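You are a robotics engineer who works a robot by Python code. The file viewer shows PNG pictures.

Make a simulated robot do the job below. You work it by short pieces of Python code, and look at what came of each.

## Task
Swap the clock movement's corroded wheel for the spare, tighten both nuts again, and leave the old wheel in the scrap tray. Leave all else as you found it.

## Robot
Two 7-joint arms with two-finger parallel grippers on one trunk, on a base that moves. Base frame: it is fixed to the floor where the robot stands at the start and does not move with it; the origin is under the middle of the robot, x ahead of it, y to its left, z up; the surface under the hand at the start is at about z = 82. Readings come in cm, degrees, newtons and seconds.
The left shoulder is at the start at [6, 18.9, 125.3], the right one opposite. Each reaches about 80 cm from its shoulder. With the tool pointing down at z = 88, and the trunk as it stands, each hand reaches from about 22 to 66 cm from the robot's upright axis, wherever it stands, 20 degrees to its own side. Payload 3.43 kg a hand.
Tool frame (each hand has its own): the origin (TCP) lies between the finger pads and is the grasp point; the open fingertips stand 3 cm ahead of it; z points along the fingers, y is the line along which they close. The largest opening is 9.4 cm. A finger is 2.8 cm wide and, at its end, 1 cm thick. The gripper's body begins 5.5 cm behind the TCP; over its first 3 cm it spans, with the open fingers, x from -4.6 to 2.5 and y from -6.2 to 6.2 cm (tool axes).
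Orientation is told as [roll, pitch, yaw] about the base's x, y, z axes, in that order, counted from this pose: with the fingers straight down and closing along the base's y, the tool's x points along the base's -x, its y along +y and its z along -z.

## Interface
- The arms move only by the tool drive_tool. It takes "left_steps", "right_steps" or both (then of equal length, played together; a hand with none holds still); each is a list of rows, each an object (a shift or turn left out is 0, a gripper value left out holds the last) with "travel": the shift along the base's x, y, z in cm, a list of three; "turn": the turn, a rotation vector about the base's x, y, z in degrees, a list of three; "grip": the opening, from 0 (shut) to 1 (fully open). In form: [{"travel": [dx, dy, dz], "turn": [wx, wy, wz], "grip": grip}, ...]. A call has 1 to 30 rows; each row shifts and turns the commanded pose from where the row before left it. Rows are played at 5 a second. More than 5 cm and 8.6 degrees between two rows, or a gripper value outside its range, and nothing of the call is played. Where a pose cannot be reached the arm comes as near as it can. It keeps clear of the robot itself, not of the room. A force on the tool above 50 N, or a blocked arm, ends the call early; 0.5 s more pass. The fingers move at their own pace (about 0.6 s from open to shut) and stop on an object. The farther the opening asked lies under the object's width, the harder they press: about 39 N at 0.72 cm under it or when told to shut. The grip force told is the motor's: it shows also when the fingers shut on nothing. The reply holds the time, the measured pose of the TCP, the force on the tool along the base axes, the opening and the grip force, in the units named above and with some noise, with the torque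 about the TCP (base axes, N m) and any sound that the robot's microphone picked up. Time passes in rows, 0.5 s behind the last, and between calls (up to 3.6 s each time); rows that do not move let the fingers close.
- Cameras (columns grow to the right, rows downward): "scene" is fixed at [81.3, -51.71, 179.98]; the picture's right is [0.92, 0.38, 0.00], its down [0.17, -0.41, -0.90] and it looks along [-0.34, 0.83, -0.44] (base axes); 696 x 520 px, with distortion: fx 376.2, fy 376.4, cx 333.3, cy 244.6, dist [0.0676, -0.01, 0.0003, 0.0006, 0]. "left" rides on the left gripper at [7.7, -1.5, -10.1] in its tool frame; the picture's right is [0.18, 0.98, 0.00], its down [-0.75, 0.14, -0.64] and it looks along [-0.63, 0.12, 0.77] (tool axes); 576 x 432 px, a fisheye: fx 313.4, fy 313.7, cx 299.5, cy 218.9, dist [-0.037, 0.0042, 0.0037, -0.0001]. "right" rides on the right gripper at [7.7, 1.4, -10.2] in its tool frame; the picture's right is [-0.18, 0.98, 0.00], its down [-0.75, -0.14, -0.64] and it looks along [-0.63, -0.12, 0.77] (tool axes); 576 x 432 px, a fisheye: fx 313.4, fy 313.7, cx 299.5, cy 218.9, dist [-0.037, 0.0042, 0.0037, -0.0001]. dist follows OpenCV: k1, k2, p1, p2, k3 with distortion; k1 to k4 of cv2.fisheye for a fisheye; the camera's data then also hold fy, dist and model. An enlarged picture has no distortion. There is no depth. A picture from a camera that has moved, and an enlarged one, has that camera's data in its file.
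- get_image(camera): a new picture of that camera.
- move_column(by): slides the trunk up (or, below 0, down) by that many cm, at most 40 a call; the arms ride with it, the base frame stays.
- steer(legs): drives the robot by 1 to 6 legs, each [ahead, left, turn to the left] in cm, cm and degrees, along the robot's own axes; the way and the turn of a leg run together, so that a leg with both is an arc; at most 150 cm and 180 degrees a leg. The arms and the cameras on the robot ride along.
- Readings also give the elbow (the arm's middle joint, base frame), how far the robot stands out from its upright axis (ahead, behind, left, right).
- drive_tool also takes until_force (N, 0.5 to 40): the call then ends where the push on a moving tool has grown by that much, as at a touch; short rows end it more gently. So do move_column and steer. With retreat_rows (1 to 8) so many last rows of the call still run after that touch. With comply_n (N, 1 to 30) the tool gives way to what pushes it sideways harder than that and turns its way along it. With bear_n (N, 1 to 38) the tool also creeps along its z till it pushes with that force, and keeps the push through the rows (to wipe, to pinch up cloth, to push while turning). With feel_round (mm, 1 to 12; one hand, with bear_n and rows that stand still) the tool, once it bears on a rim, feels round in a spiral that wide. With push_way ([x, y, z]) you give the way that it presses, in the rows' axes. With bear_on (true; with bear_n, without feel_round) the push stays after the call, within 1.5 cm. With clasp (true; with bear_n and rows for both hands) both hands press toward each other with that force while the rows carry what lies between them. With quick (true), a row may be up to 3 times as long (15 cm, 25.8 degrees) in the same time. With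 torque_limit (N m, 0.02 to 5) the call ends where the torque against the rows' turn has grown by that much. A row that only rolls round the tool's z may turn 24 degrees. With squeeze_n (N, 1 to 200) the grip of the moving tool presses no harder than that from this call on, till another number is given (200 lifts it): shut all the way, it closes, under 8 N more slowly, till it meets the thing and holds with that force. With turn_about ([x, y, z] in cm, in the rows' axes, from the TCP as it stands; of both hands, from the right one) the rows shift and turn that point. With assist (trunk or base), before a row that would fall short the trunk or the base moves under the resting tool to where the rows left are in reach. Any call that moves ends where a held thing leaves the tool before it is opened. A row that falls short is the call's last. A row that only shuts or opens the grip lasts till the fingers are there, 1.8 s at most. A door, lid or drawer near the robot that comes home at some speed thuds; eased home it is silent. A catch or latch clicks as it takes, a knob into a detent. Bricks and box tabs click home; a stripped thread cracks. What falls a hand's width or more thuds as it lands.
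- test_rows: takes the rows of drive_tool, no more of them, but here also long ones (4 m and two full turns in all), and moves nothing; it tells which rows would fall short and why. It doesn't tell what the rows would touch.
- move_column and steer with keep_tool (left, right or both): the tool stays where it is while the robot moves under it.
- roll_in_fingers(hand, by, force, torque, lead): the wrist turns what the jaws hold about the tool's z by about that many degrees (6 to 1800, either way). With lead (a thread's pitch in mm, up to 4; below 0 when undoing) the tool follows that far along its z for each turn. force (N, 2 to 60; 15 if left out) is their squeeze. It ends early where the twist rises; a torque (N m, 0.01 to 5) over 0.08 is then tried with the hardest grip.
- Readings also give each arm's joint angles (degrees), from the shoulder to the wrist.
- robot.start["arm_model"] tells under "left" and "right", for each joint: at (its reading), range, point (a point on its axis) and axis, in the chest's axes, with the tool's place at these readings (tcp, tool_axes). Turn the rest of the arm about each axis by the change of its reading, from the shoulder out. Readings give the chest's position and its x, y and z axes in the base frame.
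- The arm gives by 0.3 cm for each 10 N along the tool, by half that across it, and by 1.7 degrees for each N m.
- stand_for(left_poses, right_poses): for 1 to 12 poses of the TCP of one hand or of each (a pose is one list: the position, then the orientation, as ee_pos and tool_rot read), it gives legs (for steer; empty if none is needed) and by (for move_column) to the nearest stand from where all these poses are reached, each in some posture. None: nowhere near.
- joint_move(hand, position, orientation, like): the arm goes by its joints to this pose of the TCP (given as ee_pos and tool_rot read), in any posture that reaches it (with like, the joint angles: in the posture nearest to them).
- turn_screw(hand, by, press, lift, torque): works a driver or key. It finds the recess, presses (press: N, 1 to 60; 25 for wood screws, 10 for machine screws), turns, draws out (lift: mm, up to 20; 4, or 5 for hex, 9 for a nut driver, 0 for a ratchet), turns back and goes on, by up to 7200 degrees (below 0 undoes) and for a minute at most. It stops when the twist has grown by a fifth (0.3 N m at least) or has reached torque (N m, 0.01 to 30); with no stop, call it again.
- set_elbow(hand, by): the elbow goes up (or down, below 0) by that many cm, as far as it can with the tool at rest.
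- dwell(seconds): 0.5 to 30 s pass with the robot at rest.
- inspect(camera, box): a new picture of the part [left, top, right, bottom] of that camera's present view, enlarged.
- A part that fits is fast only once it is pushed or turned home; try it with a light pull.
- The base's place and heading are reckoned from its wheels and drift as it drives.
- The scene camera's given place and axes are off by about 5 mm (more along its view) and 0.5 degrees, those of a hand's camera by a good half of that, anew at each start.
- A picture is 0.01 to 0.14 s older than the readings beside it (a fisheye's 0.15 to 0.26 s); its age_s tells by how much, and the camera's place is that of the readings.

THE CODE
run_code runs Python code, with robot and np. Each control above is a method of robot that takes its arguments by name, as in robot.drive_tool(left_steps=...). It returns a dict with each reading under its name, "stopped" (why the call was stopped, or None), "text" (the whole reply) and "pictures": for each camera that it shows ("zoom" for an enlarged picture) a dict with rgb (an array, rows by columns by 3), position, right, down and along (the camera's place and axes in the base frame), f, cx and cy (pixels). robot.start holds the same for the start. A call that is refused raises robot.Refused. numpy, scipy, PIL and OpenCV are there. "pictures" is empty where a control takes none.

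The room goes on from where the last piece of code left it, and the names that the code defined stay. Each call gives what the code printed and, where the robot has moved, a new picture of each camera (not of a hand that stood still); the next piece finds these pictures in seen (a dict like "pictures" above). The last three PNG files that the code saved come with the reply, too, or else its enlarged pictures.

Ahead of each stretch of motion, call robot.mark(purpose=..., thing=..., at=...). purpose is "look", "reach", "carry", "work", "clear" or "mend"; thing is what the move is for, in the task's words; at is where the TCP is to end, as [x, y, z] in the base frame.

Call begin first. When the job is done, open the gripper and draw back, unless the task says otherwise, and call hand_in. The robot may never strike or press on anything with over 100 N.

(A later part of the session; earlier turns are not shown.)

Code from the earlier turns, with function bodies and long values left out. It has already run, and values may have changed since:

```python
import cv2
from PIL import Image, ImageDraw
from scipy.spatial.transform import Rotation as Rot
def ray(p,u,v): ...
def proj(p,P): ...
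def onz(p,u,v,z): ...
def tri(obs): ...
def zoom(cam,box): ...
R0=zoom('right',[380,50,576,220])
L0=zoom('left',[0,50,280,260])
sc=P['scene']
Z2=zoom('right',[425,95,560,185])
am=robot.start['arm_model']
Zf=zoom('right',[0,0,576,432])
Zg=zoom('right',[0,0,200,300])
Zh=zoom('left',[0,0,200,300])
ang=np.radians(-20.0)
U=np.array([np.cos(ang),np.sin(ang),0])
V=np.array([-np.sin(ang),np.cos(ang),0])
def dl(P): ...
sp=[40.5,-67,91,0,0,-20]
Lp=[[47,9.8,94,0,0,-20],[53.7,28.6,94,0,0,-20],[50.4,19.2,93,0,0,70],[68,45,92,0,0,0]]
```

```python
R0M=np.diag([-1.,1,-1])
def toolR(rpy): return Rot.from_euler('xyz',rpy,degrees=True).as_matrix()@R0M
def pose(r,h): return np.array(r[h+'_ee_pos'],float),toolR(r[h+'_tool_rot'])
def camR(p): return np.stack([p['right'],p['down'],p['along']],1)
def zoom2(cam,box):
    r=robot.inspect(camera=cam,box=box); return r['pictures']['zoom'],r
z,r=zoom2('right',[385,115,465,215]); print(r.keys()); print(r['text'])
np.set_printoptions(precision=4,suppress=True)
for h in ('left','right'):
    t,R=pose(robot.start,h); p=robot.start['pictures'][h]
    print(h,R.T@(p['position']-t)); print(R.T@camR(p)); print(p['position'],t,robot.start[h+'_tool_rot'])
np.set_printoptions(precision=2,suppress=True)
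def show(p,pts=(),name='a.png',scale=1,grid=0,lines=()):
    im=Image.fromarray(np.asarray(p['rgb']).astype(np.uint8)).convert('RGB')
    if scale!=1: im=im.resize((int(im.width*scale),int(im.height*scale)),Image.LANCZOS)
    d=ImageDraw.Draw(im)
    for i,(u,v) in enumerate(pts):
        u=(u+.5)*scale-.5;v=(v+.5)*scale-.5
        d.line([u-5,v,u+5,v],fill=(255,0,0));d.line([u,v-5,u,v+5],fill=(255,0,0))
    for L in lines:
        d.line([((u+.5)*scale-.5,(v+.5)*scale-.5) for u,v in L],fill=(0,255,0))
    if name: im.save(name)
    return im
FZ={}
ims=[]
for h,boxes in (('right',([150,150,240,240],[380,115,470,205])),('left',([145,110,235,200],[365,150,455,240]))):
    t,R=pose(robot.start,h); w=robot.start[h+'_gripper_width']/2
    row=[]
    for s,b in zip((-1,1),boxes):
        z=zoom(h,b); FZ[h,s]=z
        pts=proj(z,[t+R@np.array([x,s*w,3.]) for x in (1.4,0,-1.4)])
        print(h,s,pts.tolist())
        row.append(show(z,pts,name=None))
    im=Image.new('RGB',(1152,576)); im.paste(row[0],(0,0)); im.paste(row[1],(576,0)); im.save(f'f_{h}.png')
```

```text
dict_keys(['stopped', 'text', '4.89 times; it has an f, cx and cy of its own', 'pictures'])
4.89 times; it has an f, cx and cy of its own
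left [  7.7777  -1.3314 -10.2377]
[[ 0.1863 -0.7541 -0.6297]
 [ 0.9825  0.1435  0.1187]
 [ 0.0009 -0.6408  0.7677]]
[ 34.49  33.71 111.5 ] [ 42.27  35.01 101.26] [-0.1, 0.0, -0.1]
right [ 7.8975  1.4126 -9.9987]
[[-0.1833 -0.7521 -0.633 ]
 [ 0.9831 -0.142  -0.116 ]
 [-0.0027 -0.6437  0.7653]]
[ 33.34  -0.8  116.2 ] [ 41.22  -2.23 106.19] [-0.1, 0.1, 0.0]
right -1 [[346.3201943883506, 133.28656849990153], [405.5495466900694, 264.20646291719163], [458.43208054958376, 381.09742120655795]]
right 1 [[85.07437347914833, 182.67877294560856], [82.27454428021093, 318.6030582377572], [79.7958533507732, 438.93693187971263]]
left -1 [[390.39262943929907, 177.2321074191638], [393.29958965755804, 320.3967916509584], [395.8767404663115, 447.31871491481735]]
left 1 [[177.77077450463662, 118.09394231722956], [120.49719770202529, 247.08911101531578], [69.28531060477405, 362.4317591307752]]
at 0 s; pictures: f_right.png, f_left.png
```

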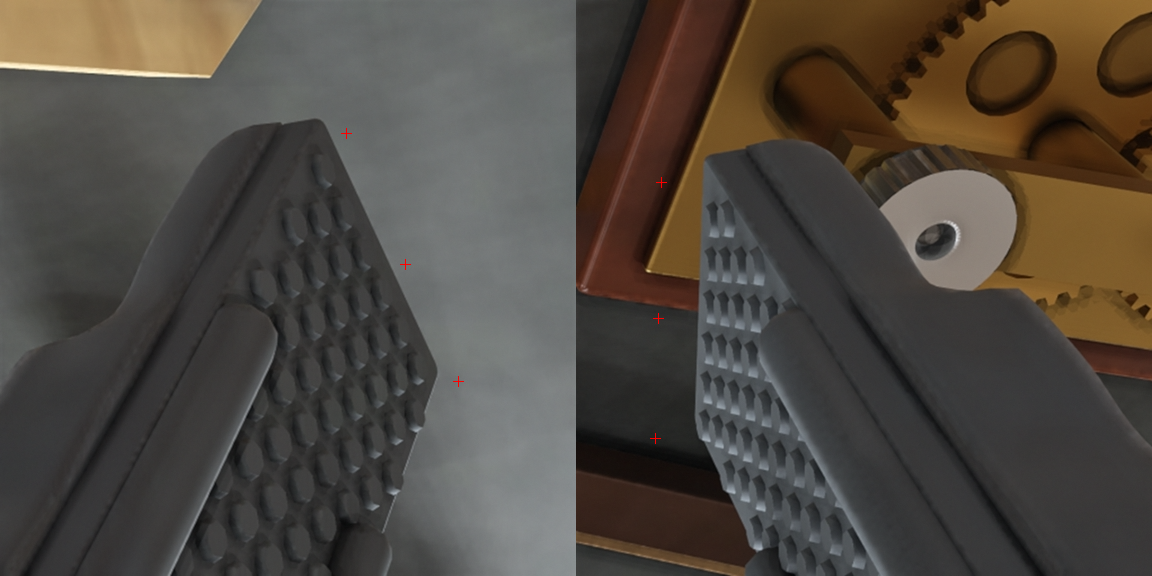

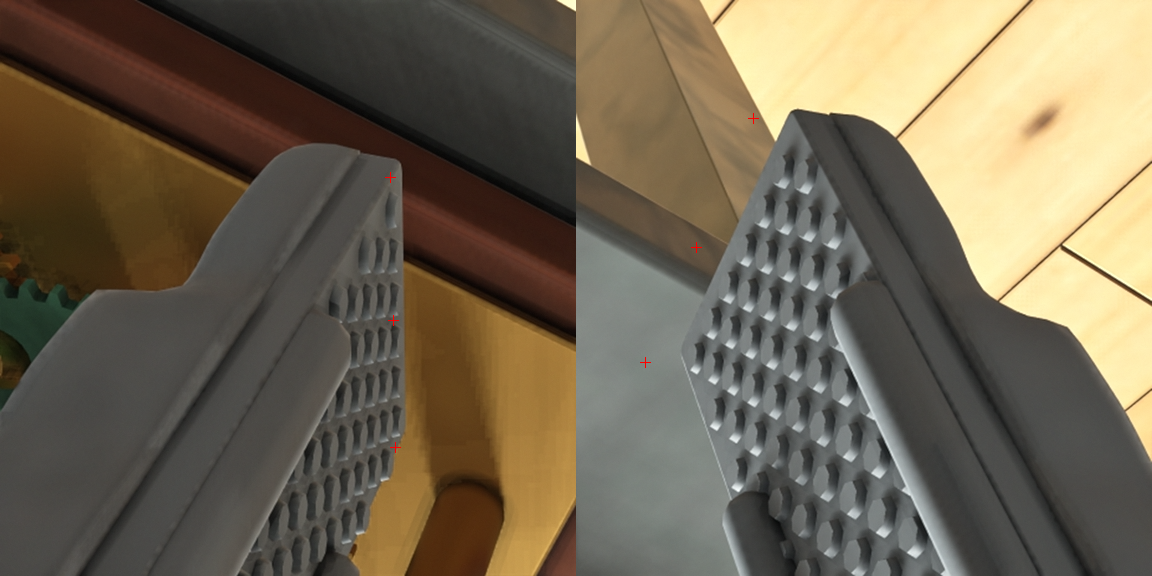

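```python
np.set_printoptions(precision=3,suppress=True)
for i in range(3):
    r=robot.get_image(camera='right'); p=r['pictures']['right']; print(p['position'],p['along'],list(r.keys()))
from scipy.optimize import least_squares
FC={'right':{-1:[(321,117),(438,372)],1:[(128,156),(120,429)]},'left':{-1:[(402,159),(404,438)],1:[(219,108),(104,355)]}}
for h in ('left','right'):
    t,R=pose(robot.start,h)
    def res(x):
        out=[]
        for s in (-1,1):
            z=dict(FZ[h,s]); z['position']=z['position']+R@x[:3]
            Q=Rot.from_rotvec(R@np.radians(x[3:6])).as_matrix()
            for k in ('right','down','along'): z[k]=Q@z[k]
            pts=proj(z,[t+R@np.array([a*(1.4+x[7]),s*(4.7+x[6]),3.]) for a in (1,-1)])
            out+=list((pts-np.array(FC[h][s])).ravel()/1.5)
        return out+list(x[:3]/0.3)+list(x[3:6]/0.25)+[(x[6]-0.1)/0.1,x[7]/0.03]
    s=least_squares(res,np.zeros(8)); print(h,s.x,s.fun[:8], R.T@(FZ[h,1]['position']-t)+s.x[:3])
```

```text
[ 33.34  -0.8  116.2 ] [ 0.632 -0.117 -0.766] ['stopped', 'text', 'taken', 'pictures']
[ 33.34  -0.8  116.2 ] [ 0.632 -0.117 -0.766] ['stopped', 'text', 'taken', 'pictures']
[ 33.34  -0.8  116.2 ] [ 0.632 -0.117 -0.766] ['stopped', 'text', 'taken', 'pictures']
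left [-0.189 -0.23   0.055 -0.09  -0.    -0.068  0.104  0.012] [-0.625  0.578  0.706 -0.833 -0.074 -0.559  0.041  0.822] [  7.589  -1.561 -10.183]
right [-0.297 -0.074  0.234  0.28   0.065 -0.055  0.171  0.016] [-0.325 -0.688  0.458  1.193  0.872  0.973 -1.089 -1.527] [ 7.6    1.339 -9.765]
at 0 s; pictures: none, as the robot has not moved
```

```python
np.set_printoptions(precision=2,suppress=True)
Sa=zoom('scene',[0,330,270,520])
Sb=zoom('scene',[150,460,270,520])
im=show(Sa,proj(Sa,[[6,-18.9,115.4],[6,-18.9,110],[6,-18.9,105],[0,0,82],[10,0,82],[10,-10,82],[0,-10,82],[10,0,105],[15,0,105]]),'a.png')
show(Sb,[],'b.png')
for z in (15,20,25): print([onz(Zg,*a,z) for a in [(385,33),(470,2)]])
```

```text
[array([-13.57, -13.37,  15.  ]), array([-13.27,   5.73,  15.  ])]
[array([-11.26, -12.75,  20.  ]), array([-10.97,   5.4 ,  20.  ])]
[array([ -8.94, -12.13,  25.  ]), array([-8.66,  5.08, 25.  ])]
at 0 s; pictures: a.png, b.png
```

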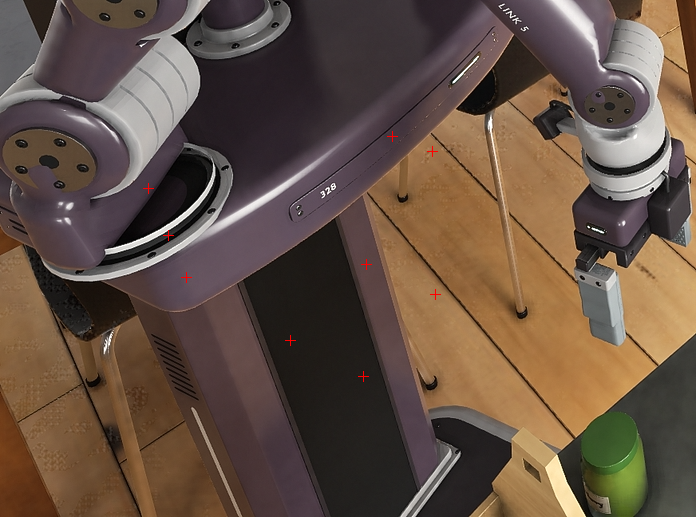

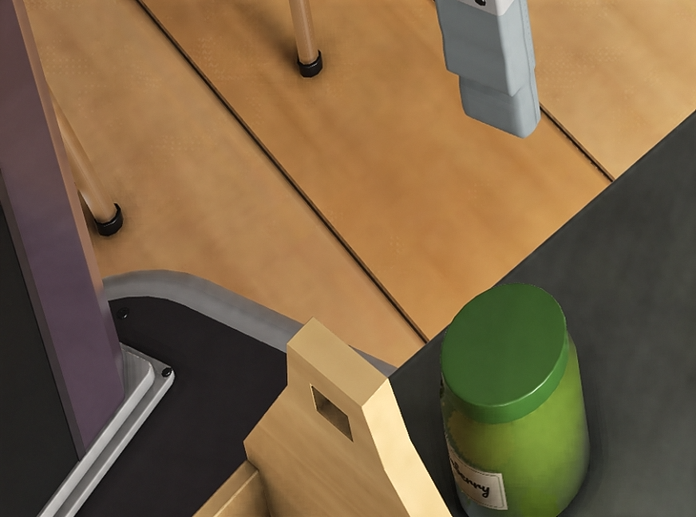

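```python
print(tri([(Sb,288,345),(Zg,302,393)]),tri([(Sb,366,405),(Zg,322,441)]))
print(tri([(Sb,510,343),(Zg,427,383)]))
for x in (8,10,12,14):
    for uv in [(190,308),(300,237),(410,160)]:
        o,d=ray(Sa,*uv); print(x,o+d*(x-o[0])/d[0],end=' ')
    print()
```

```text
(array([ 36.71, -16.17,  97.81]), [0.13, 0.13]) (array([ 40.81, -16.97,  98.23]), [0.12, 0.12])
(array([39.98, -8.64, 88.69]), [0.3, 0.3])
8 [  8.   -20.37 104.  ] 8 [  8.   -10.26 101.27] 8 [ 8.    2.62 98.53] 
10 [ 10.   -21.23 106.07] 10 [ 10.   -11.39 103.42] 10 [ 10.     1.14 100.75] 
12 [ 12.   -22.08 108.14] 12 [ 12.   -12.52 105.57] 12 [ 12.    -0.35 102.98] 
14 [ 14.   -22.94 110.21] 14 [ 14.   -13.65 107.71] 14 [ 14.    -1.83 105.2 ]
at 0 s; pictures: none, as the robot has not moved
```

```python
Lz=zoom('left',[0,180,150,380])
o1,d1=ray(Lz,5,286);_,d2=ray(Lz,220,294);n=np.cross(d1,d2)
for uv in [(354,485),(455,365)]:
    o,d=ray(sc,*uv);Pp=o+d*((o1-o)@n)/(d@n);print(Pp,dl(Pp))
print('rib foot',dl(onz(Lz,290,57,82.5)))
Rz=zoom('right',[280,130,440,290])
print('bar rest',[dl(onz(Rz,*a,82)) for a in [(222,142),(252,147)]], 'bar end',dl(onz(Rz,60,160,85)))
print('mov base',[dl(onz(R0,*a,84.5)) for a in [(50,240),(421,312),(305,446),(3,402)]])
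print('tray',[dl(onz(R0,*a,84.5)) for a in [(362,517),(464,442),(565,463),(457,543)]])
```

```text
[ 67.92  -9.16 108.68] [ 66.96  14.63 108.68]
[ 81.95  30.03 108.08] [ 66.73  56.25 108.08]
rib foot [62.54 24.29 82.5 ]
bar rest [array([50.05, 19.8 , 82.  ]), array([50.08, 21.  , 82.  ])] bar end [50.08 13.53 85.  ]
mov base [array([35.4 , 21.91, 84.5 ]), array([35.35, 48.73, 84.5 ]), array([46.33, 49.21, 84.5 ]), array([46.56, 22.76, 84.5 ])]
tray [array([52.6 , 60.77, 84.5 ]), array([43.8 , 62.03, 84.5 ]), array([44.19, 72.81, 84.5 ]), array([54.13, 73.22, 84.5 ])]
at 0 s; pictures: 045_zoom.png, 046_zoom.png
```

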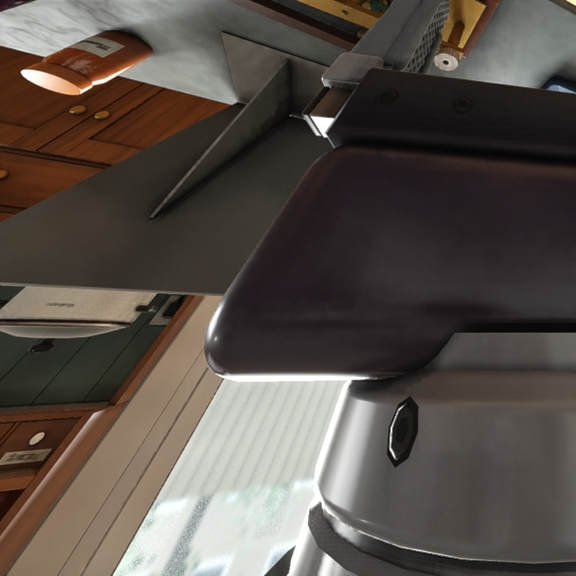

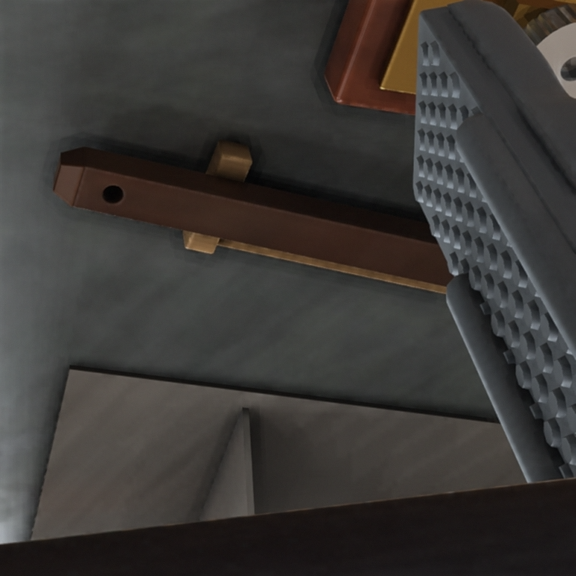

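```python
def brief(r,hs=('left','right')):
    print('t',r.get('clock'),'stopped:',r['stopped'])
    for h in hs:
        if h+'_ee_pos' in r: print(h,r[h+'_ee_pos'],r[h+'_tool_rot'],'F',r[h+'_ft_force'],'M',r[h+'_moment'],'w',r[h+'_gripper_width'],r[h+'_gripper_force'])
    for h in hs:
        if h in r.get('pictures',{}) and h+'_ee_pos' in r:
            t,R=pose(r,h); print('  cam-in-tool',h,R.T@(r['pictures'][h]['position']-t))
robot.mark(purpose='reach',thing='the clock movement\'s nuts',at=[61.3,35.5,101.3])
r=robot.steer(legs=[[19,0.5,0]]); print(r['text']); brief(r); last=r
```

```text
clock: 2.1
left_ee_pos: [61.29, 35.62, 101.2]
left_tool_rot: [-0.1, 0.1, -0.1]
left_ft_force: [-0.2, -0.1, -0.4]
left_moment: [0.0, 0.0, 0.01]
left_gripper_width: 9.42
left_gripper_force: 0.0
left_joint angles: [23.9, 35.5, 19.6, 97.8, 0.1, 27.0, -24.0]
left_elbow: [46.82, 29.49, 144.4]
right_ee_pos: [60.18, -1.64, 105.9]
right_tool_rot: [-0.1, 0.2, 0.0]
right_ft_force: [1.1, 0.1, 0.0]
right_moment: [0.01, -0.02, 0.0]
right_gripper_width: 9.38
right_gripper_force: 0.0
right_joint angles: [-25.2, 30.9, 13.3, 104.2, -0.1, 31.7, 25.2]
right_elbow: [44.34, -8.98, 147.91]
trunk travel left (down, up): [-82.5, 16.5]
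robot x, y, heading: [18.74, 0.28, -0.1]
stands out: [47.8, 23.0, 41.3, 27.5]
chest position: [19.24, 0.77, 125.17]
chest axes: [[1.0, -0.0002, -0.0031], [0.0002, 1.0, -0.0011], [0.0031, 0.0011, 1.0]]
t 2.1 stopped: None
left [61.29, 35.62, 101.2] [-0.1, 0.1, -0.1] F [-0.2, -0.1, -0.4] M [0.0, 0.0, 0.01] w 9.42 0.0
right [60.18, -1.64, 105.9] [-0.1, 0.2, 0.0] F [1.1, 0.1, 0.0] M [0.01, -0.02, 0.0] w 9.38 0.0
at 2 s; pictures: scene, right, left
```

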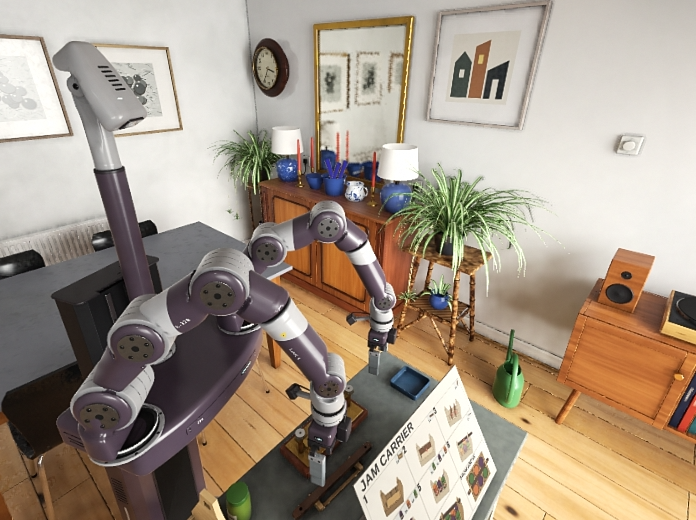

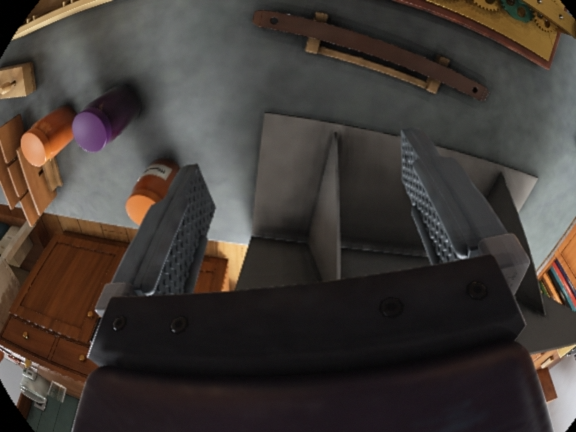

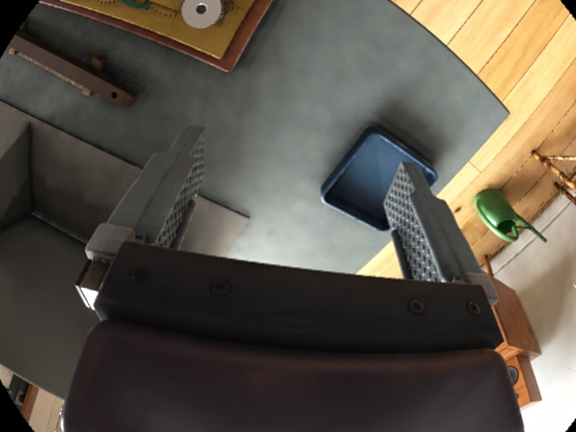

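```python
V1={'r':r,'seen':seen}
for h in ('left','right'):
    t,R=pose(r,h); print(h,seen[h]['position'],R.T@(seen[h]['position']-t)); print(R.T@camR(seen[h]))
L1=zoom('left',[90,0,290,80])
R1=zoom('right',[400,0,576,90])
R1b=zoom('right',[0,0,120,140])
```

```text
left [ 53.53  34.3  111.38] [  7.78  -1.35 -10.16]
[[ 0.19 -0.75 -0.63]
 [ 0.98  0.14  0.12]
 [ 0.   -0.64  0.77]]
right [ 52.41  -0.03 116.24] [  7.81   1.59 -10.32]
[[-0.18 -0.75 -0.63]
 [ 0.98 -0.14 -0.12]
 [ 0.   -0.64  0.77]]
at 2 s; pictures: 049_zoom.png, 050_zoom.png, 051_zoom.png
```

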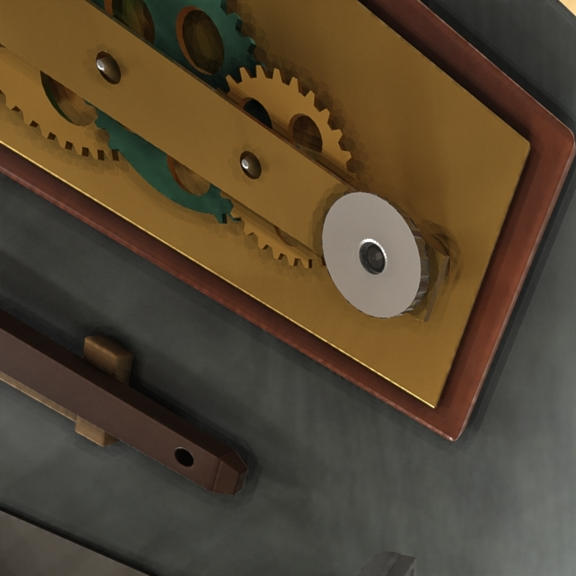

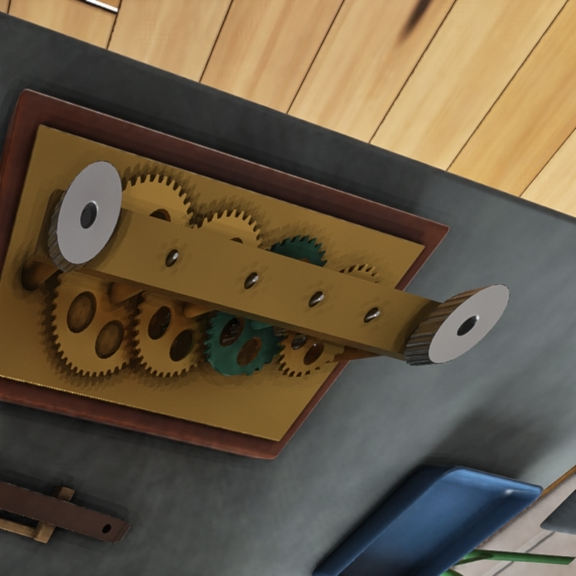

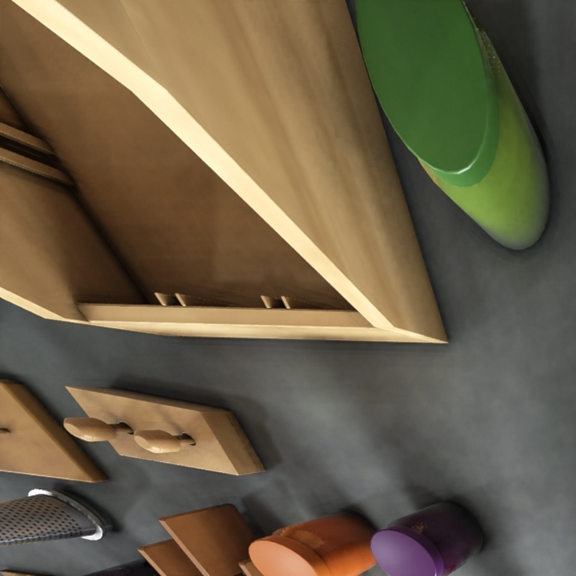

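```python
CAL={'left':np.array([-0.12,-0.06,-0.05,-0.09,0,-0.07]),'right':np.array([-0.17,-0.15,0.3,0.28,0.06,-0.05])}
NOM={'left':np.array([7.7,-1.5,-10.1]),'right':np.array([7.7,1.4,-10.2])}
def nutmask(p,seed,tol=22):
    im=cv2.GaussianBlur(np.asarray(p['rgb']).astype(np.uint8),(0,0),0.7)
    m=np.zeros((im.shape[0]+2,im.shape[1]+2),np.uint8)
    cv2.floodFill(im.copy(),m,seed,0,(tol,)*3,(tol,)*3,cv2.FLOODFILL_MASK_ONLY|cv2.FLOODFILL_FIXED_RANGE|4|(1<<8))
    c=max(cv2.findContours(m[1:-1,1:-1].copy(),cv2.RETR_EXTERNAL,cv2.CHAIN_APPROX_NONE)[0],key=len)[:,0]
    return c.astype(float)
def circ_on_z(p,pts,z):
    Q=np.array([onz(p,u,v,z) for u,v in pts])[:,:2]
    s=least_squares(lambda x:np.linalg.norm(Q-x[:2],axis=1)-x[2],[*Q.mean(0),1.],loss='soft_l1',f_scale=0.02)
    return s.x,np.std(s.fun)
print(tri([(R1,89,214),(R0,107,386),(L0,208,447)]))
print(tri([(R1,467,324),(L1,372,256),(R0,413,435),(L0,445,538)]))
print(tri([(R1,467,324),(L1,372,256)]))
for z in (92,92.4):
    print(z,circ_on_z(L1,nutmask(L1,(350,230)),z),circ_on_z(R1,nutmask(R1,(100,185)),z),circ_on_z(R1,nutmask(R1,(485,305)),z))
L1n=zoom('left',[160,0,245,45]); R1n=zoom('right',[400,0,450,30]); R1p=zoom('right',[440,0,576,60])
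```

```text
(array([47.12,  9.85, 92.25]), [0.09, 0.04, 0.11])
(array([54.  , 28.65, 92.39]), [0.1, 0.36, 0.18, 0.33])
(array([54.16, 28.61, 92.57]), [0.18, 0.18])
92 (array([54.4 , 28.43,  1.24]), np.float64(0.008113501693273026)) (array([47.16,  9.98,  1.28]), np.float64(0.011860993102939555)) (array([54.08, 29.34,  1.28]), np.float64(0.014487838491052155))
92.4 (array([54.39, 28.55,  1.22]), np.float64(0.007945994388377176)) (array([47.24,  9.81,  1.26]), np.float64(0.011665206123034007)) (array([54.05, 28.85,  1.26]), np.float64(0.014248665554559349))
at 2 s; pictures: 052_zoom.png, 053_zoom.png, 054_zoom.png
```

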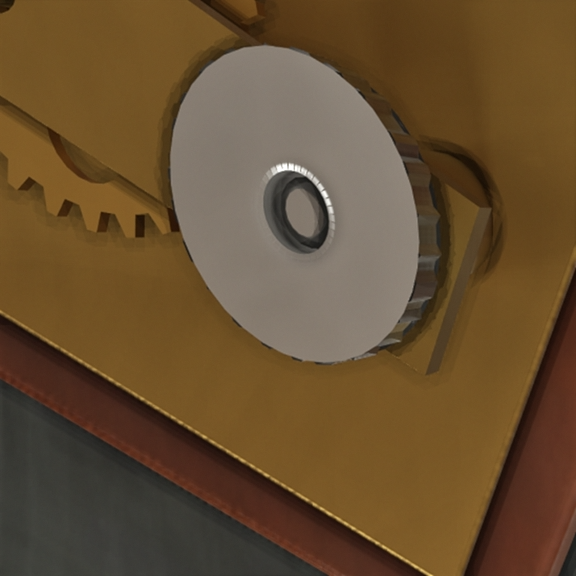

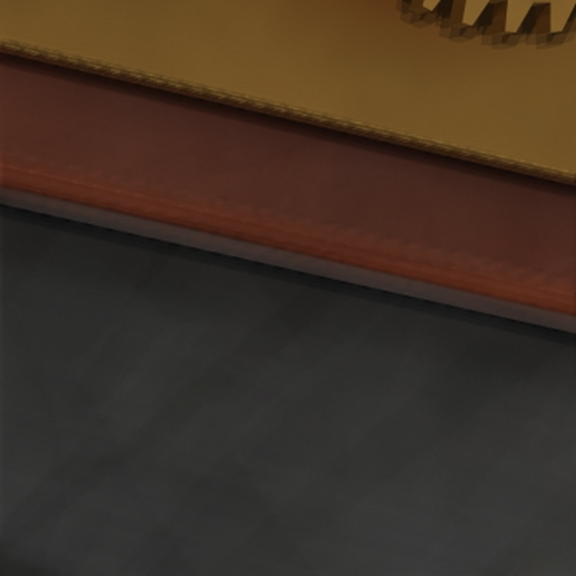

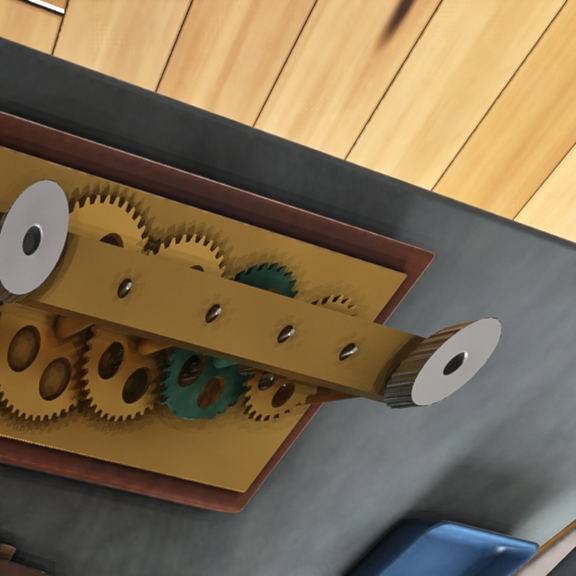

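```python
from scipy.spatial.transform import Slerp
CMD={'left':dict(p=np.array([61.29,35.62,101.2]),R=toolR([0,0,0]),g=1.0),'right':dict(p=np.array([60.2,-1.6,106.0]),R=toolR([0,0,0]),g=1.0)}
def smooth_path(pts,rad):
    pts=[np.array(p,float) for p in pts]; out=[pts[0]]
    for i in range(1,len(pts)-1):
        a,b,c=pts[i-1],pts[i],pts[i+1]
        la,lc=np.linalg.norm(b-a),np.linalg.norm(c-b)
        ra=min(rad,la*(0.5 if i>1 else 0.6)); rc=min(rad,lc*(0.5 if i<len(pts)-2 else 0.6))
        p0=b+(a-b)/la*ra; p2=b+(c-b)/lc*rc
        for s in np.linspace(0,1,12): out.append((1-s)**2*p0+2*s*(1-s)*b+s*s*p2)
    out.append(pts[-1]); return np.array(out)
def plan(h,way,R=None,g=None,n=None,rad=4,vmax=3.6,rspan=(0,1),gspan=(0,1),ease=True):
    c=CMD[h]; path=smooth_path([c['p']]+list(way),rad)
    s=np.r_[0,np.cumsum(np.linalg.norm(np.diff(path,axis=0),axis=1))]; L=s[-1]
    R=c['R'] if R is None else R
    rv=Rot.from_matrix(R@c['R'].T).as_rotvec(degrees=True); A=np.linalg.norm(rv)
    if n is None: n=int(max(2,np.ceil(1.35*L/vmax),np.ceil(1.35*A/7.5/(rspan[1]-rspan[0]))))
    def prof(t):
        t=np.clip(t,0,1)
        if not ease: return t
        a=0.25; v=1/(1-a)
        return np.where(t<a,v*t*t/(2*a),np.where(t>1-a,1-v*(1-t)**2/(2*a),v*(t-a/2)))
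    T=np.linspace(0,1,n+1); f=prof(T)
    Pp=np.stack([np.interp(f*L,s,path[:,k]) for k in range(3)],1) if L>1e-9 else np.repeat(c['p'][None],n+1,0)
    fr=prof((T-rspan[0])/(rspan[1]-rspan[0])); fg=np.clip((T-gspan[0])/(gspan[1]-gspan[0]),0,1)
    rows=[]
    for i in range(n):
        row={'travel':[float(x) for x in Pp[i+1]-Pp[i]],'turn':[float(x) for x in rv*(fr[i+1]-fr[i])]}
        if g is not None and fg[i+1]>0: row['grip']=float(c['g']+(g-c['g'])*fg[i+1])
        rows.append(row)
    return rows
def commit(h,rows):
    c=CMD[h]
    for w in rows:
        c['p']=c['p']+np.array(w.get('travel',[0,0,0])); c['R']=Rot.from_rotvec(w.get('turn',[0,0,0]),degrees=True).as_matrix()@c['R']; c['g']=w.get('grip',c['g'])
LOG=[]
def go(left=None,right=None,**kw):
    global last
    if left and right:
        n=max(len(left),len(right)); left=left+[{'travel':[0,0,0]}]*(n-len(left)); right=right+[{'travel':[0,0,0]}]*(n-len(right))
    a={}
    if left: a['left_steps']=left
    if right: a['right_steps']=right
    r=robot.drive_tool(**a,**kw); last=r; LOG.append(r)
    for h,rows in (('left',left),('right',right)):
        if rows:
            commit(h,rows)
            if r['stopped']:
                CMD[h]['p']=np.array(r[h+'_ee_pos'],float); CMD[h]['R']=toolR(r[h+'_tool_rot'])
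            print(h,'cmd',CMD[h]['p'])
    brief(r,[h for h,x in (('left',left),('right',right)) if x])
    extra=[l for l in r['text'].split('\n') if not l.startswith(('clock','left_','right_','trunk','robot x','stands','chest'))]
    if extra: print('\n'.join(extra))
    return r
def G(w): return w/9.4
lr=plan('left',[[54.2,28.5,98.5]],toolR([0,0,-20]),G(4.4),n=9)
rr=plan('right',[[49,8.2,101.5],[47.1,9.8,98.5]],toolR([0,0,-20]),G(4.4),n=9)
print(robot.test_rows(left_steps=lr,right_steps=rr)['text'])
robot.mark(purpose='reach',thing='the two nuts',at=[54.2,28.5,98.5])
r=go(lr,rr)
```

```text
every row is in reach
left cmd [54.2 28.5 98.5]
right cmd [47.1  9.8 98.5]
t 5.0 stopped: None
left [53.75, 28.51, 98.7] [0.0, 0.2, -20.1] F [-0.6, 0.8, 0.4] M [0.01, -0.01, 0.04] w 4.4 0.1
right [46.76, 9.88, 98.74] [-0.1, -0.2, -20.0] F [-0.2, -0.3, 0.3] M [0.0, -0.03, -0.03] w 4.4 0.0
left joints allow a turn about the tool's z of: [130.0, -210.0]
right joints allow a turn about the tool's z of: [100.0, -240.0]
at 5 s; pictures: scene, right, left
```

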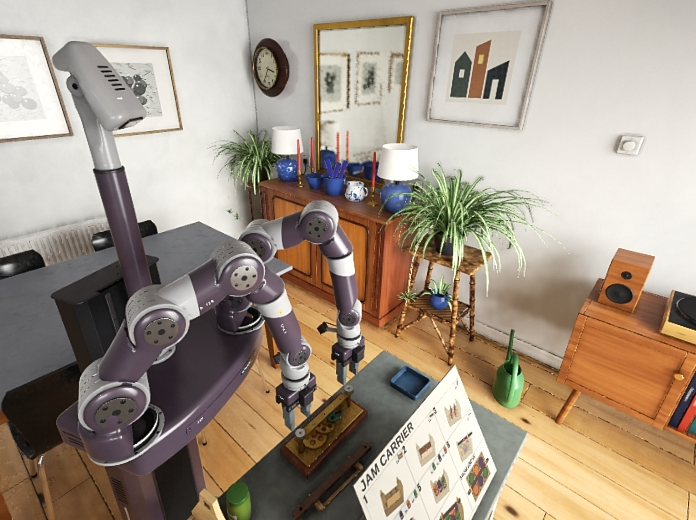

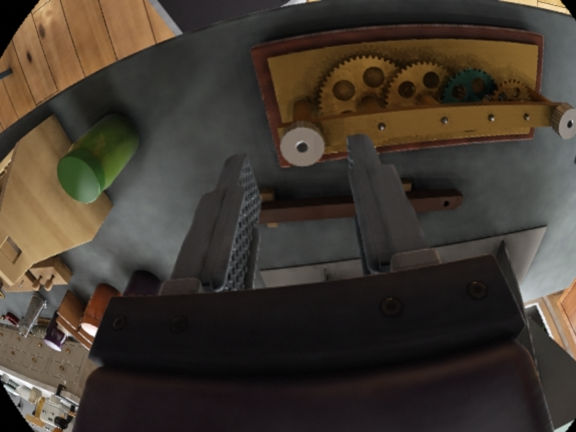

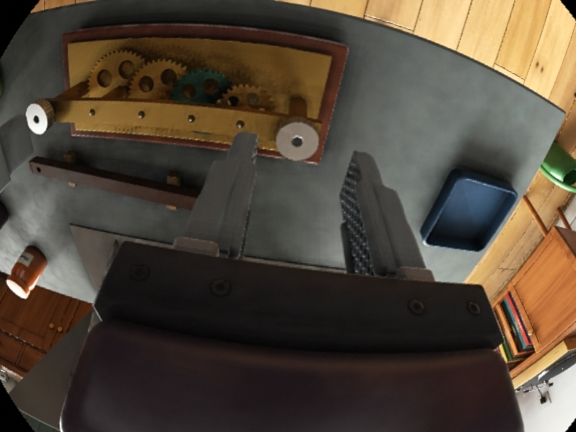

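```python
print(r['text'])
V2={'r':r,'seen':seen}
for h in ('left','right'):
    t,R=pose(r,h); print(h,seen[h]['position'],R.T@(seen[h]['position']-t))
def pair(ims,name):
    W=sum(i.width for i in ims);H=max(i.height for i in ims);im=Image.new('RGB',(W,H));x=0
    for i in ims: im.paste(i,(x,0));x+=i.width
    im.save(name)
L2a=zoom('left',[215,115,325,225]);L2b=zoom('left',[270,115,380,225])
R2a=zoom('right',[220,115,330,225]);R2b=zoom('right',[275,115,385,225])
L2=zoom('left',[20,10,350,180]);R2=zoom('right',[245,10,576,180])
pair([show(L2a,name=None),show(L2b,name=None)],'a.png');pair([show(R2a,name=None),show(R2b,name=None)],'b.png');pair([show(L2,name=None),show(R2,name=None)],'c.png')
```

```text
clock: 5.0
left_ee_pos: [53.75, 28.51, 98.7]
left_tool_rot: [0.0, 0.2, -20.1]
left_ft_force: [-0.6, 0.8, 0.4]
left_moment: [0.01, -0.01, 0.04]
left_gripper_width: 4.4
left_gripper_force: 0.1
left_joint angles: [17.0, 27.0, 29.1, 113.9, -0.5, 10.1, -36.5]
left_elbow: [45.92, 26.14, 145.64]
right_ee_pos: [46.76, 9.88, 98.74]
right_tool_rot: [-0.1, -0.2, -20.0]
right_ft_force: [-0.2, -0.3, 0.3]
right_moment: [0.0, -0.03, -0.03]
right_gripper_width: 4.4
right_gripper_force: 0.0
right_joint angles: [-51.9, 35.5, 20.8, 106.8, -0.7, 16.8, 72.5]
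right_elbow: [39.94, 0.93, 144.44]
left joints allow a turn about the tool's z of: [130.0, -210.0]
right joints allow a turn about the tool's z of: [100.0, -240.0]
trunk travel left (down, up): [-82.5, 16.5]
robot x, y, heading: [18.73, 0.28, -0.1]
stands out: [40.0, 23.0, 33.3, 27.9]
chest position: [18.73, 0.67, 125.38]
chest axes: [[1.0, -0.0001, -0.0011], [0.0001, 1.0, -0.0011], [0.0011, 0.0011, 1.0]]
left [ 46.11  29.95 108.93] [  7.71  -1.27 -10.2 ]
right [ 39.85  13.85 108.9 ] [  7.82   1.35 -10.19]
at 5 s; pictures: a.png, b.png, c.png
```

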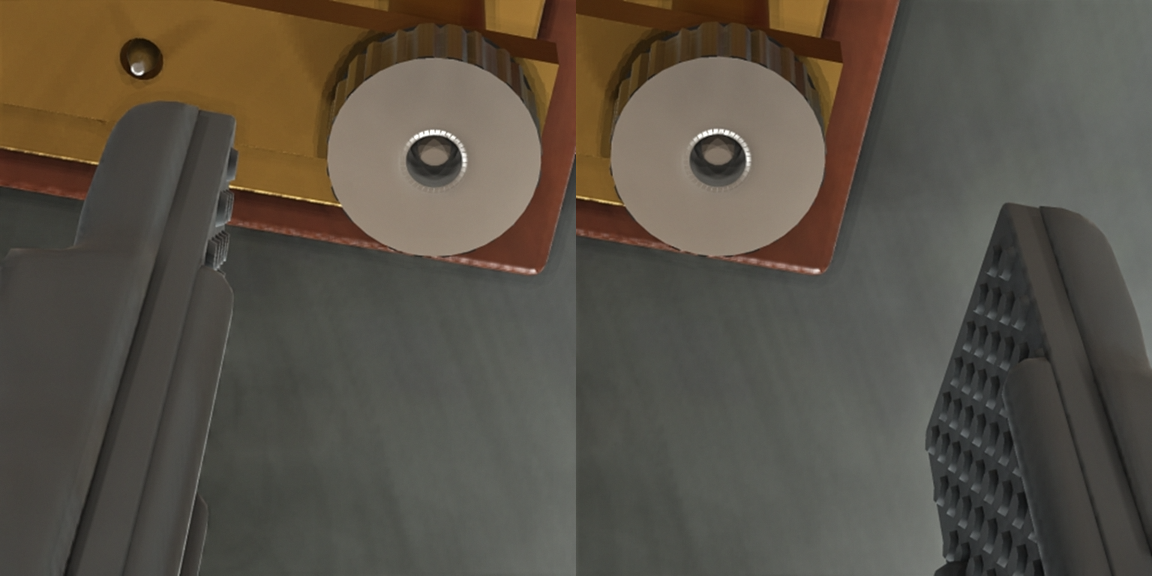

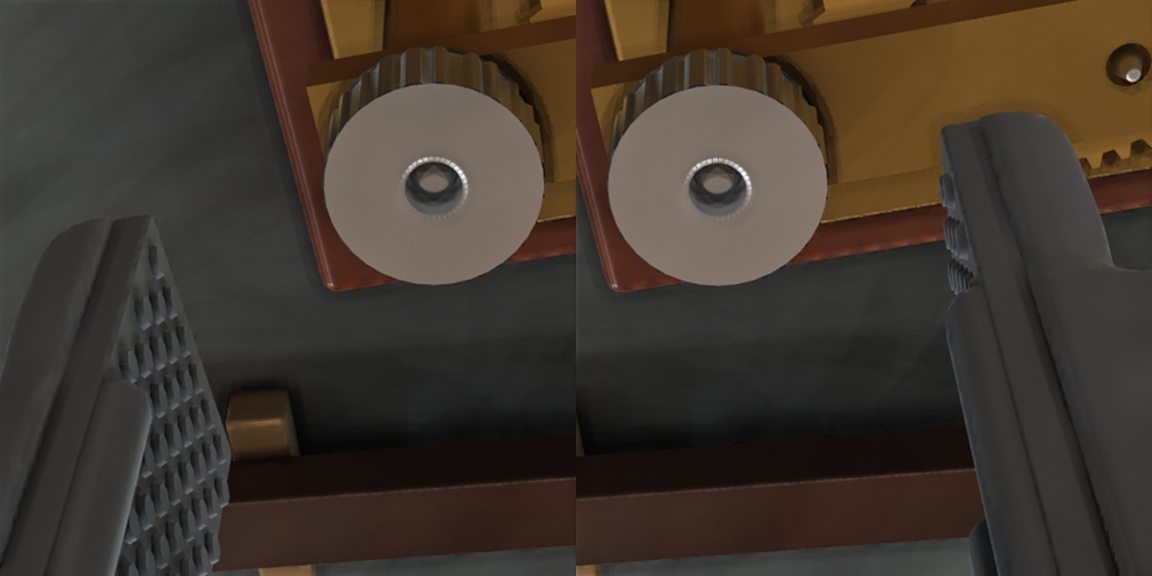

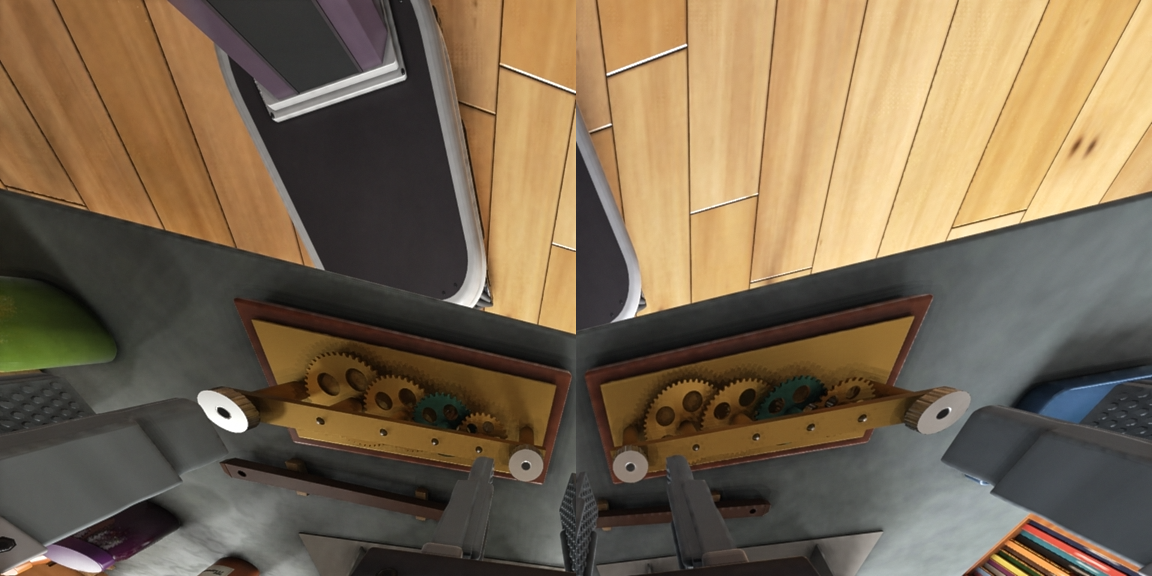

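```python
L2f=zoom('left',[15,95,65,145]);R2f=zoom('right',[535,95,576,150])
L2g=zoom('left',[330,140,390,200]);L2h=zoom('left',[215,120,275,180]);R2g=zoom('right',[215,145,275,205]);R2h=zoom('right',[330,125,390,185])
pair([show(L2f,name=None),show(R2f,name=None)],'a.png')
def gam(p,g=0.6):
    q=dict(p); q['rgb']=(255*(np.asarray(p['rgb'])/255.)**g).astype(np.uint8); return q
pair([show(gam(L2h),name=None),show(gam(L2g),name=None)],'b.png');pair([show(gam(R2g),name=None),show(gam(R2h),name=None)],'c.png')
```

```text
at 5 s; pictures: a.png, b.png, c.png
```

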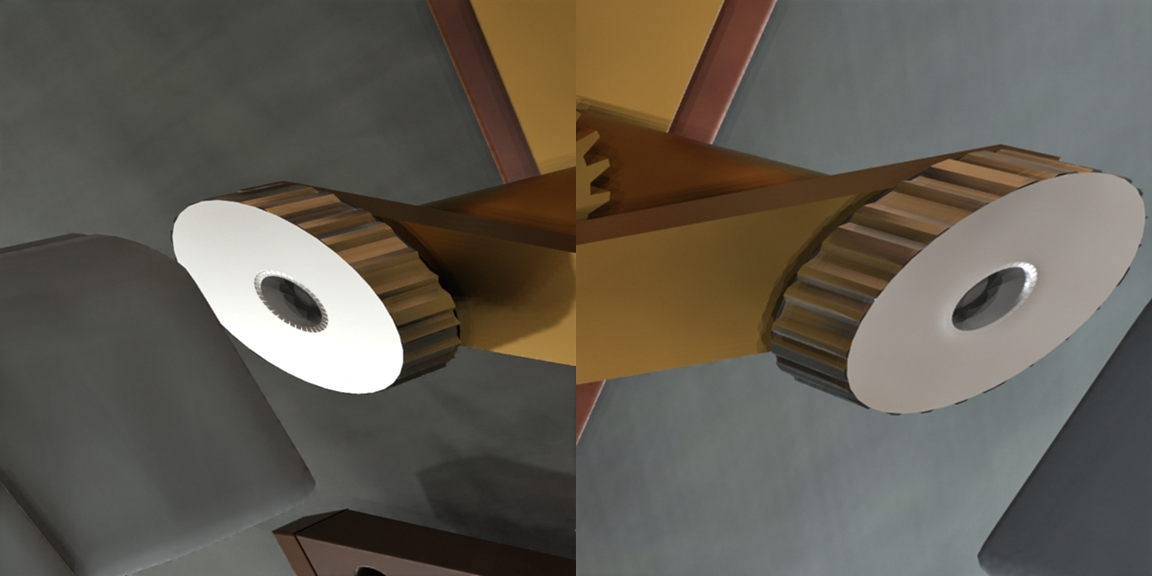

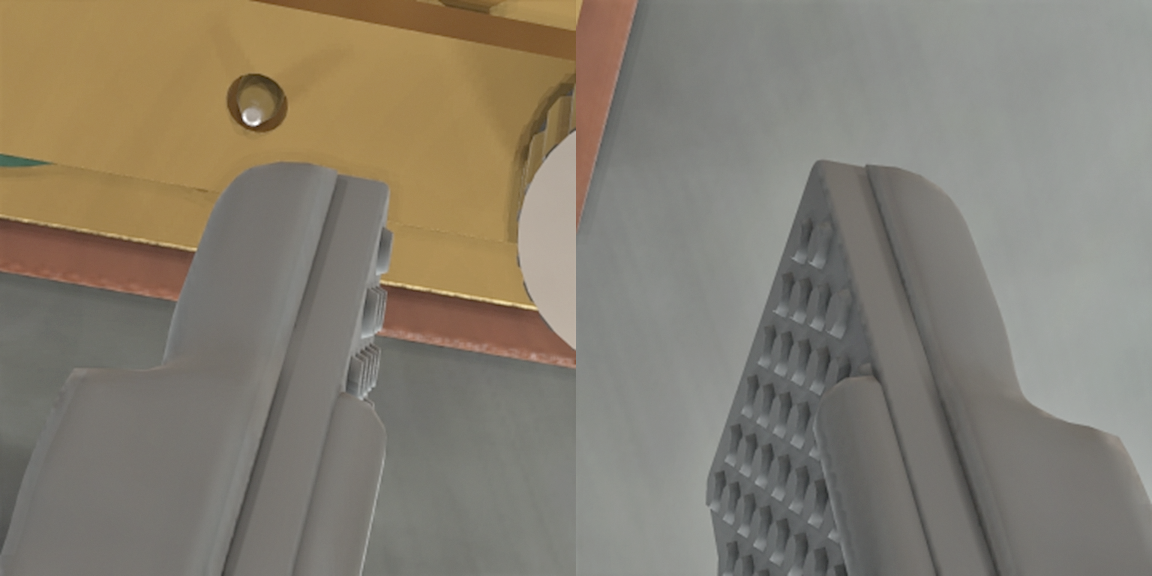

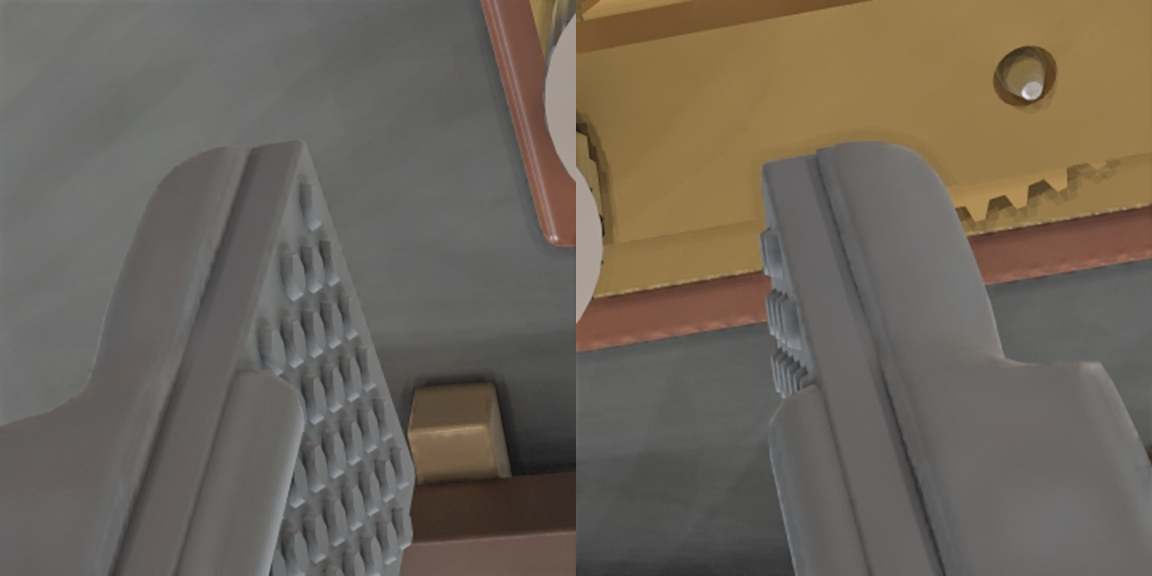

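```python
np.set_printoptions(precision=3,suppress=True)
RD={'left':[],'right':[]}
def addrd(r,pics):
    for h in ('left','right'):
        if h in pics and h+'_ee_pos' in r:
            t,R=pose(r,h); RD[h].append((R.T@(pics[h]['position']-t),R.T@camR(pics[h])))
addrd(robot.start,robot.start['pictures']);addrd(V1['r'],V1['seen']);addrd(V2['r'],V2['seen'])
def cig(h):
    return np.mean([a for a,b in RD[h]],0),Rot.from_matrix(np.array([b for a,b in RD[h]])).mean().as_matrix()
def toolof(p,h):
    c,Rc=cig(h); Rg=Rot.from_matrix(camR(p)).as_matrix(); R=Rg@Rc.T; return p['position']-R@c,R
def ncoord(p,pts):
    pts=np.atleast_2d(np.array(pts,float)); return np.c_[(pts[:,0]-p['cx'])/p['f'],(pts[:,1]-p['cy'])/p['f'],np.ones(len(pts))]
def sub(c,n=40): return c[np.linspace(0,len(c)-1,n).astype(int)]
def grow(c):
    m=c.mean(0); d=c-m; return c+0.5*d/np.linalg.norm(d,axis=1)[:,None]
NO=[('left',0,L0,'A',(200,440),30),('left',0,L0,'B',(437,538),25),('right',0,Z2,'B',(510,440),25),
    ('left',1,L1n,'B',(240,150),22),('right',1,R1,'A',(100,185),22),('right',1,R1,'B',(485,305),22),
    ('left',2,L2a,'B',(380,160),25),('left',2,L2f,'A',(350,350),35),('right',2,R2a,'A',(380,190),25),('right',2,R2f,'B',(330,350),25)]
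OBS=[]
for h,v,p,k,seed,tol in NO:
    c=grow(sub(nutmask(p,seed,tol))); OBS.append((h,v,p,k,c)); print(h,v,k,circ_on_z(p,c,92.3))
FO=[(h,FZ[h,s],9.4,s,a,uv) for h in FC for s in (-1,1) for a,uv in zip((1,-1),FC[h][s])]
FO+=[('left',L2h,4.4,-1,1,(390,183)),('left',L2g,4.4,1,1,(242,159)),('left',L2g,4.4,1,-1,(130,488)),
     ('right',R2g,4.4,-1,1,(304,139)),('right',R2g,4.4,-1,-1,(415,470)),('right',R2h,4.4,1,1,(186,164))]
HI={'left':0,'right':1}
def truecam(h,x):
    c,Rc=cig(h); e=x[6*HI[h]:6*HI[h]+6]; return c+e[:3],Rot.from_rotvec(e[3:],degrees=True).as_matrix()@Rc
def res(x,det=False):
    out=[]; dpad,dw,dz=x[12:15]; A=x[15:18];B=np.r_[x[18:20],x[17]];rad=x[20];odo=x[21:24];pv=x[24:].reshape(3,2,3)
    for h,p,w,s,a,uv in FO:
        c,Rc=truecam(h,x); q=Rc.T@(np.array([a*(1.4+dw),s*(w/2+dpad),3+dz])-c); out+=list((q[:2]/q[2]-ncoord(p,uv)[0,:2])/0.0008)
    nf=len(out)
    for h,v,p,k,cc in OBS:
        t,R=toolof(p,h); t=t+pv[v,HI[h]]
        if v==0:
            Q=Rot.from_rotvec([0,0,odo[2]],degrees=True).as_matrix(); t=Q@t+[odo[0],odo[1],0]; R=Q@R
        c,Rc=truecam(h,x); o=t+R@c; d=ncoord(p,cc)@(R@Rc).T; C=A if k=='A' else B
        Q=o+d*((C[2]-o[2])/d[:,2])[:,None]; e=np.linalg.norm(Q[:,:2]-C[:2],axis=1)-rad
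        out+=list(np.tanh(e/0.06)*0.06/0.03)
    if det: print('finger res',np.array(out[:nf]),'nut rms',np.std(out[nf:])*0.03)
    for i in (0,6): out+=list(x[i:i+3]/0.25)+list(x[i+3:i+6]/0.22)
    return np.array(out+[(dpad-0.1)/0.1,dw/0.04,dz/0.05]+list(odo/[0.5,0.5,0.3])+list(x[24:]/0.04))
x0=np.r_[np.zeros(12),0.1,0,0,47.12,9.85,92.3,54.2,28.6,1.24,np.zeros(3),np.zeros(18)]
def res_lin(x):
    return res(x)
# start with wide basin
import functools
def solve(x0):
    global np
    return least_squares(res,x0)
_t=np.tanh; np.tanh=lambda e:e
s=least_squares(res,x0); np.tanh=_t
s=least_squares(res,s.x); X=s.x; res(X,True)
sd=np.sqrt(np.diag(np.linalg.inv(s.jac.T@s.jac)))
print(X[:12],X[12:15],X[15:21],X[21:24]);print(sd[:24]);print(X[24:].reshape(6,3))
for h,p,C in (('left',L2a,np.r_[X[18:20],X[17]]),('right',R2a,X[15:18])):
    t,R=toolof(p,h); t=t+X[24:].reshape(3,2,3)[2,HI[h]]; print(h,'tool',t,'nut-tool',C-t,'cam',truecam(h,X)[0])
```

```text
left 0 A (array([47.007,  9.895,  1.194]), np.float64(0.03282342523659181))
left 0 B (array([53.706, 28.411,  1.229]), np.float64(0.054408063489850916))
right 0 B (array([54.089, 29.002,  1.291]), np.float64(0.016170509744609138))
left 1 B (array([54.396, 28.521,  1.243]), np.float64(0.005155817136354374))
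right 1 A (array([47.223,  9.854,  1.277]), np.float64(0.010530273259924824))
right 1 B (array([54.056, 28.975,  1.289]), np.float64(0.0167679476094874))
left 2 B (array([54.001, 28.504,  1.243]), np.float64(0.005199437203094098))
left 2 A (array([47.406, 10.177,  1.129]), np.float64(0.16852690708587142))
right 2 A (array([47.234,  9.678,  1.293]), np.float64(0.003580448594960833))
right 2 B (array([54.224, 28.898,  1.307]), np.float64(0.007700571619985003))
finger res [ 0.106 -0.139  1.317  1.479  0.106 -0.254 -1.02  -3.086 -0.785  0.758
  0.523 -3.484 -0.94   0.955  0.28   0.444 -0.16   0.114 -0.093  0.43
  0.416  1.211 -0.602 -1.055  0.456  3.99  -0.2   -0.822] nut rms 0.022316489945437563
[-0.225 -0.189  0.022  0.108  0.162 -0.147 -0.421 -0.066  0.58   0.364
  0.134  0.15 ] [ 0.085 -0.012 -0.022] [47.568  9.467 91.936 54.391 28.24   1.264] [ 0.023  0.501 -0.454]
[0.036 0.025 0.06  0.079 0.13  0.056 0.03  0.014 0.058 0.041 0.104 0.042
 0.01  0.005 0.048 0.031 0.026 0.068 0.032 0.024 0.002 0.047 0.084 0.075]
[[-0.001  0.009 -0.053]
 [ 0.001 -0.006  0.003]
 [-0.199  0.042 -0.024]
 [-0.082 -0.088  0.051]
 [ 0.12   0.013  0.063]
 [ 0.162  0.03  -0.041]]
left tool [53.948 28.54  98.779] nut-tool [ 0.443 -0.301 -6.844] cam [  7.527  -1.507 -10.18 ]
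right tool [46.893  9.804 98.711] nut-tool [ 0.676 -0.337 -6.775] cam [ 7.418  1.386 -9.588]
at 5 s; pictures: none, as the robot has not moved
```

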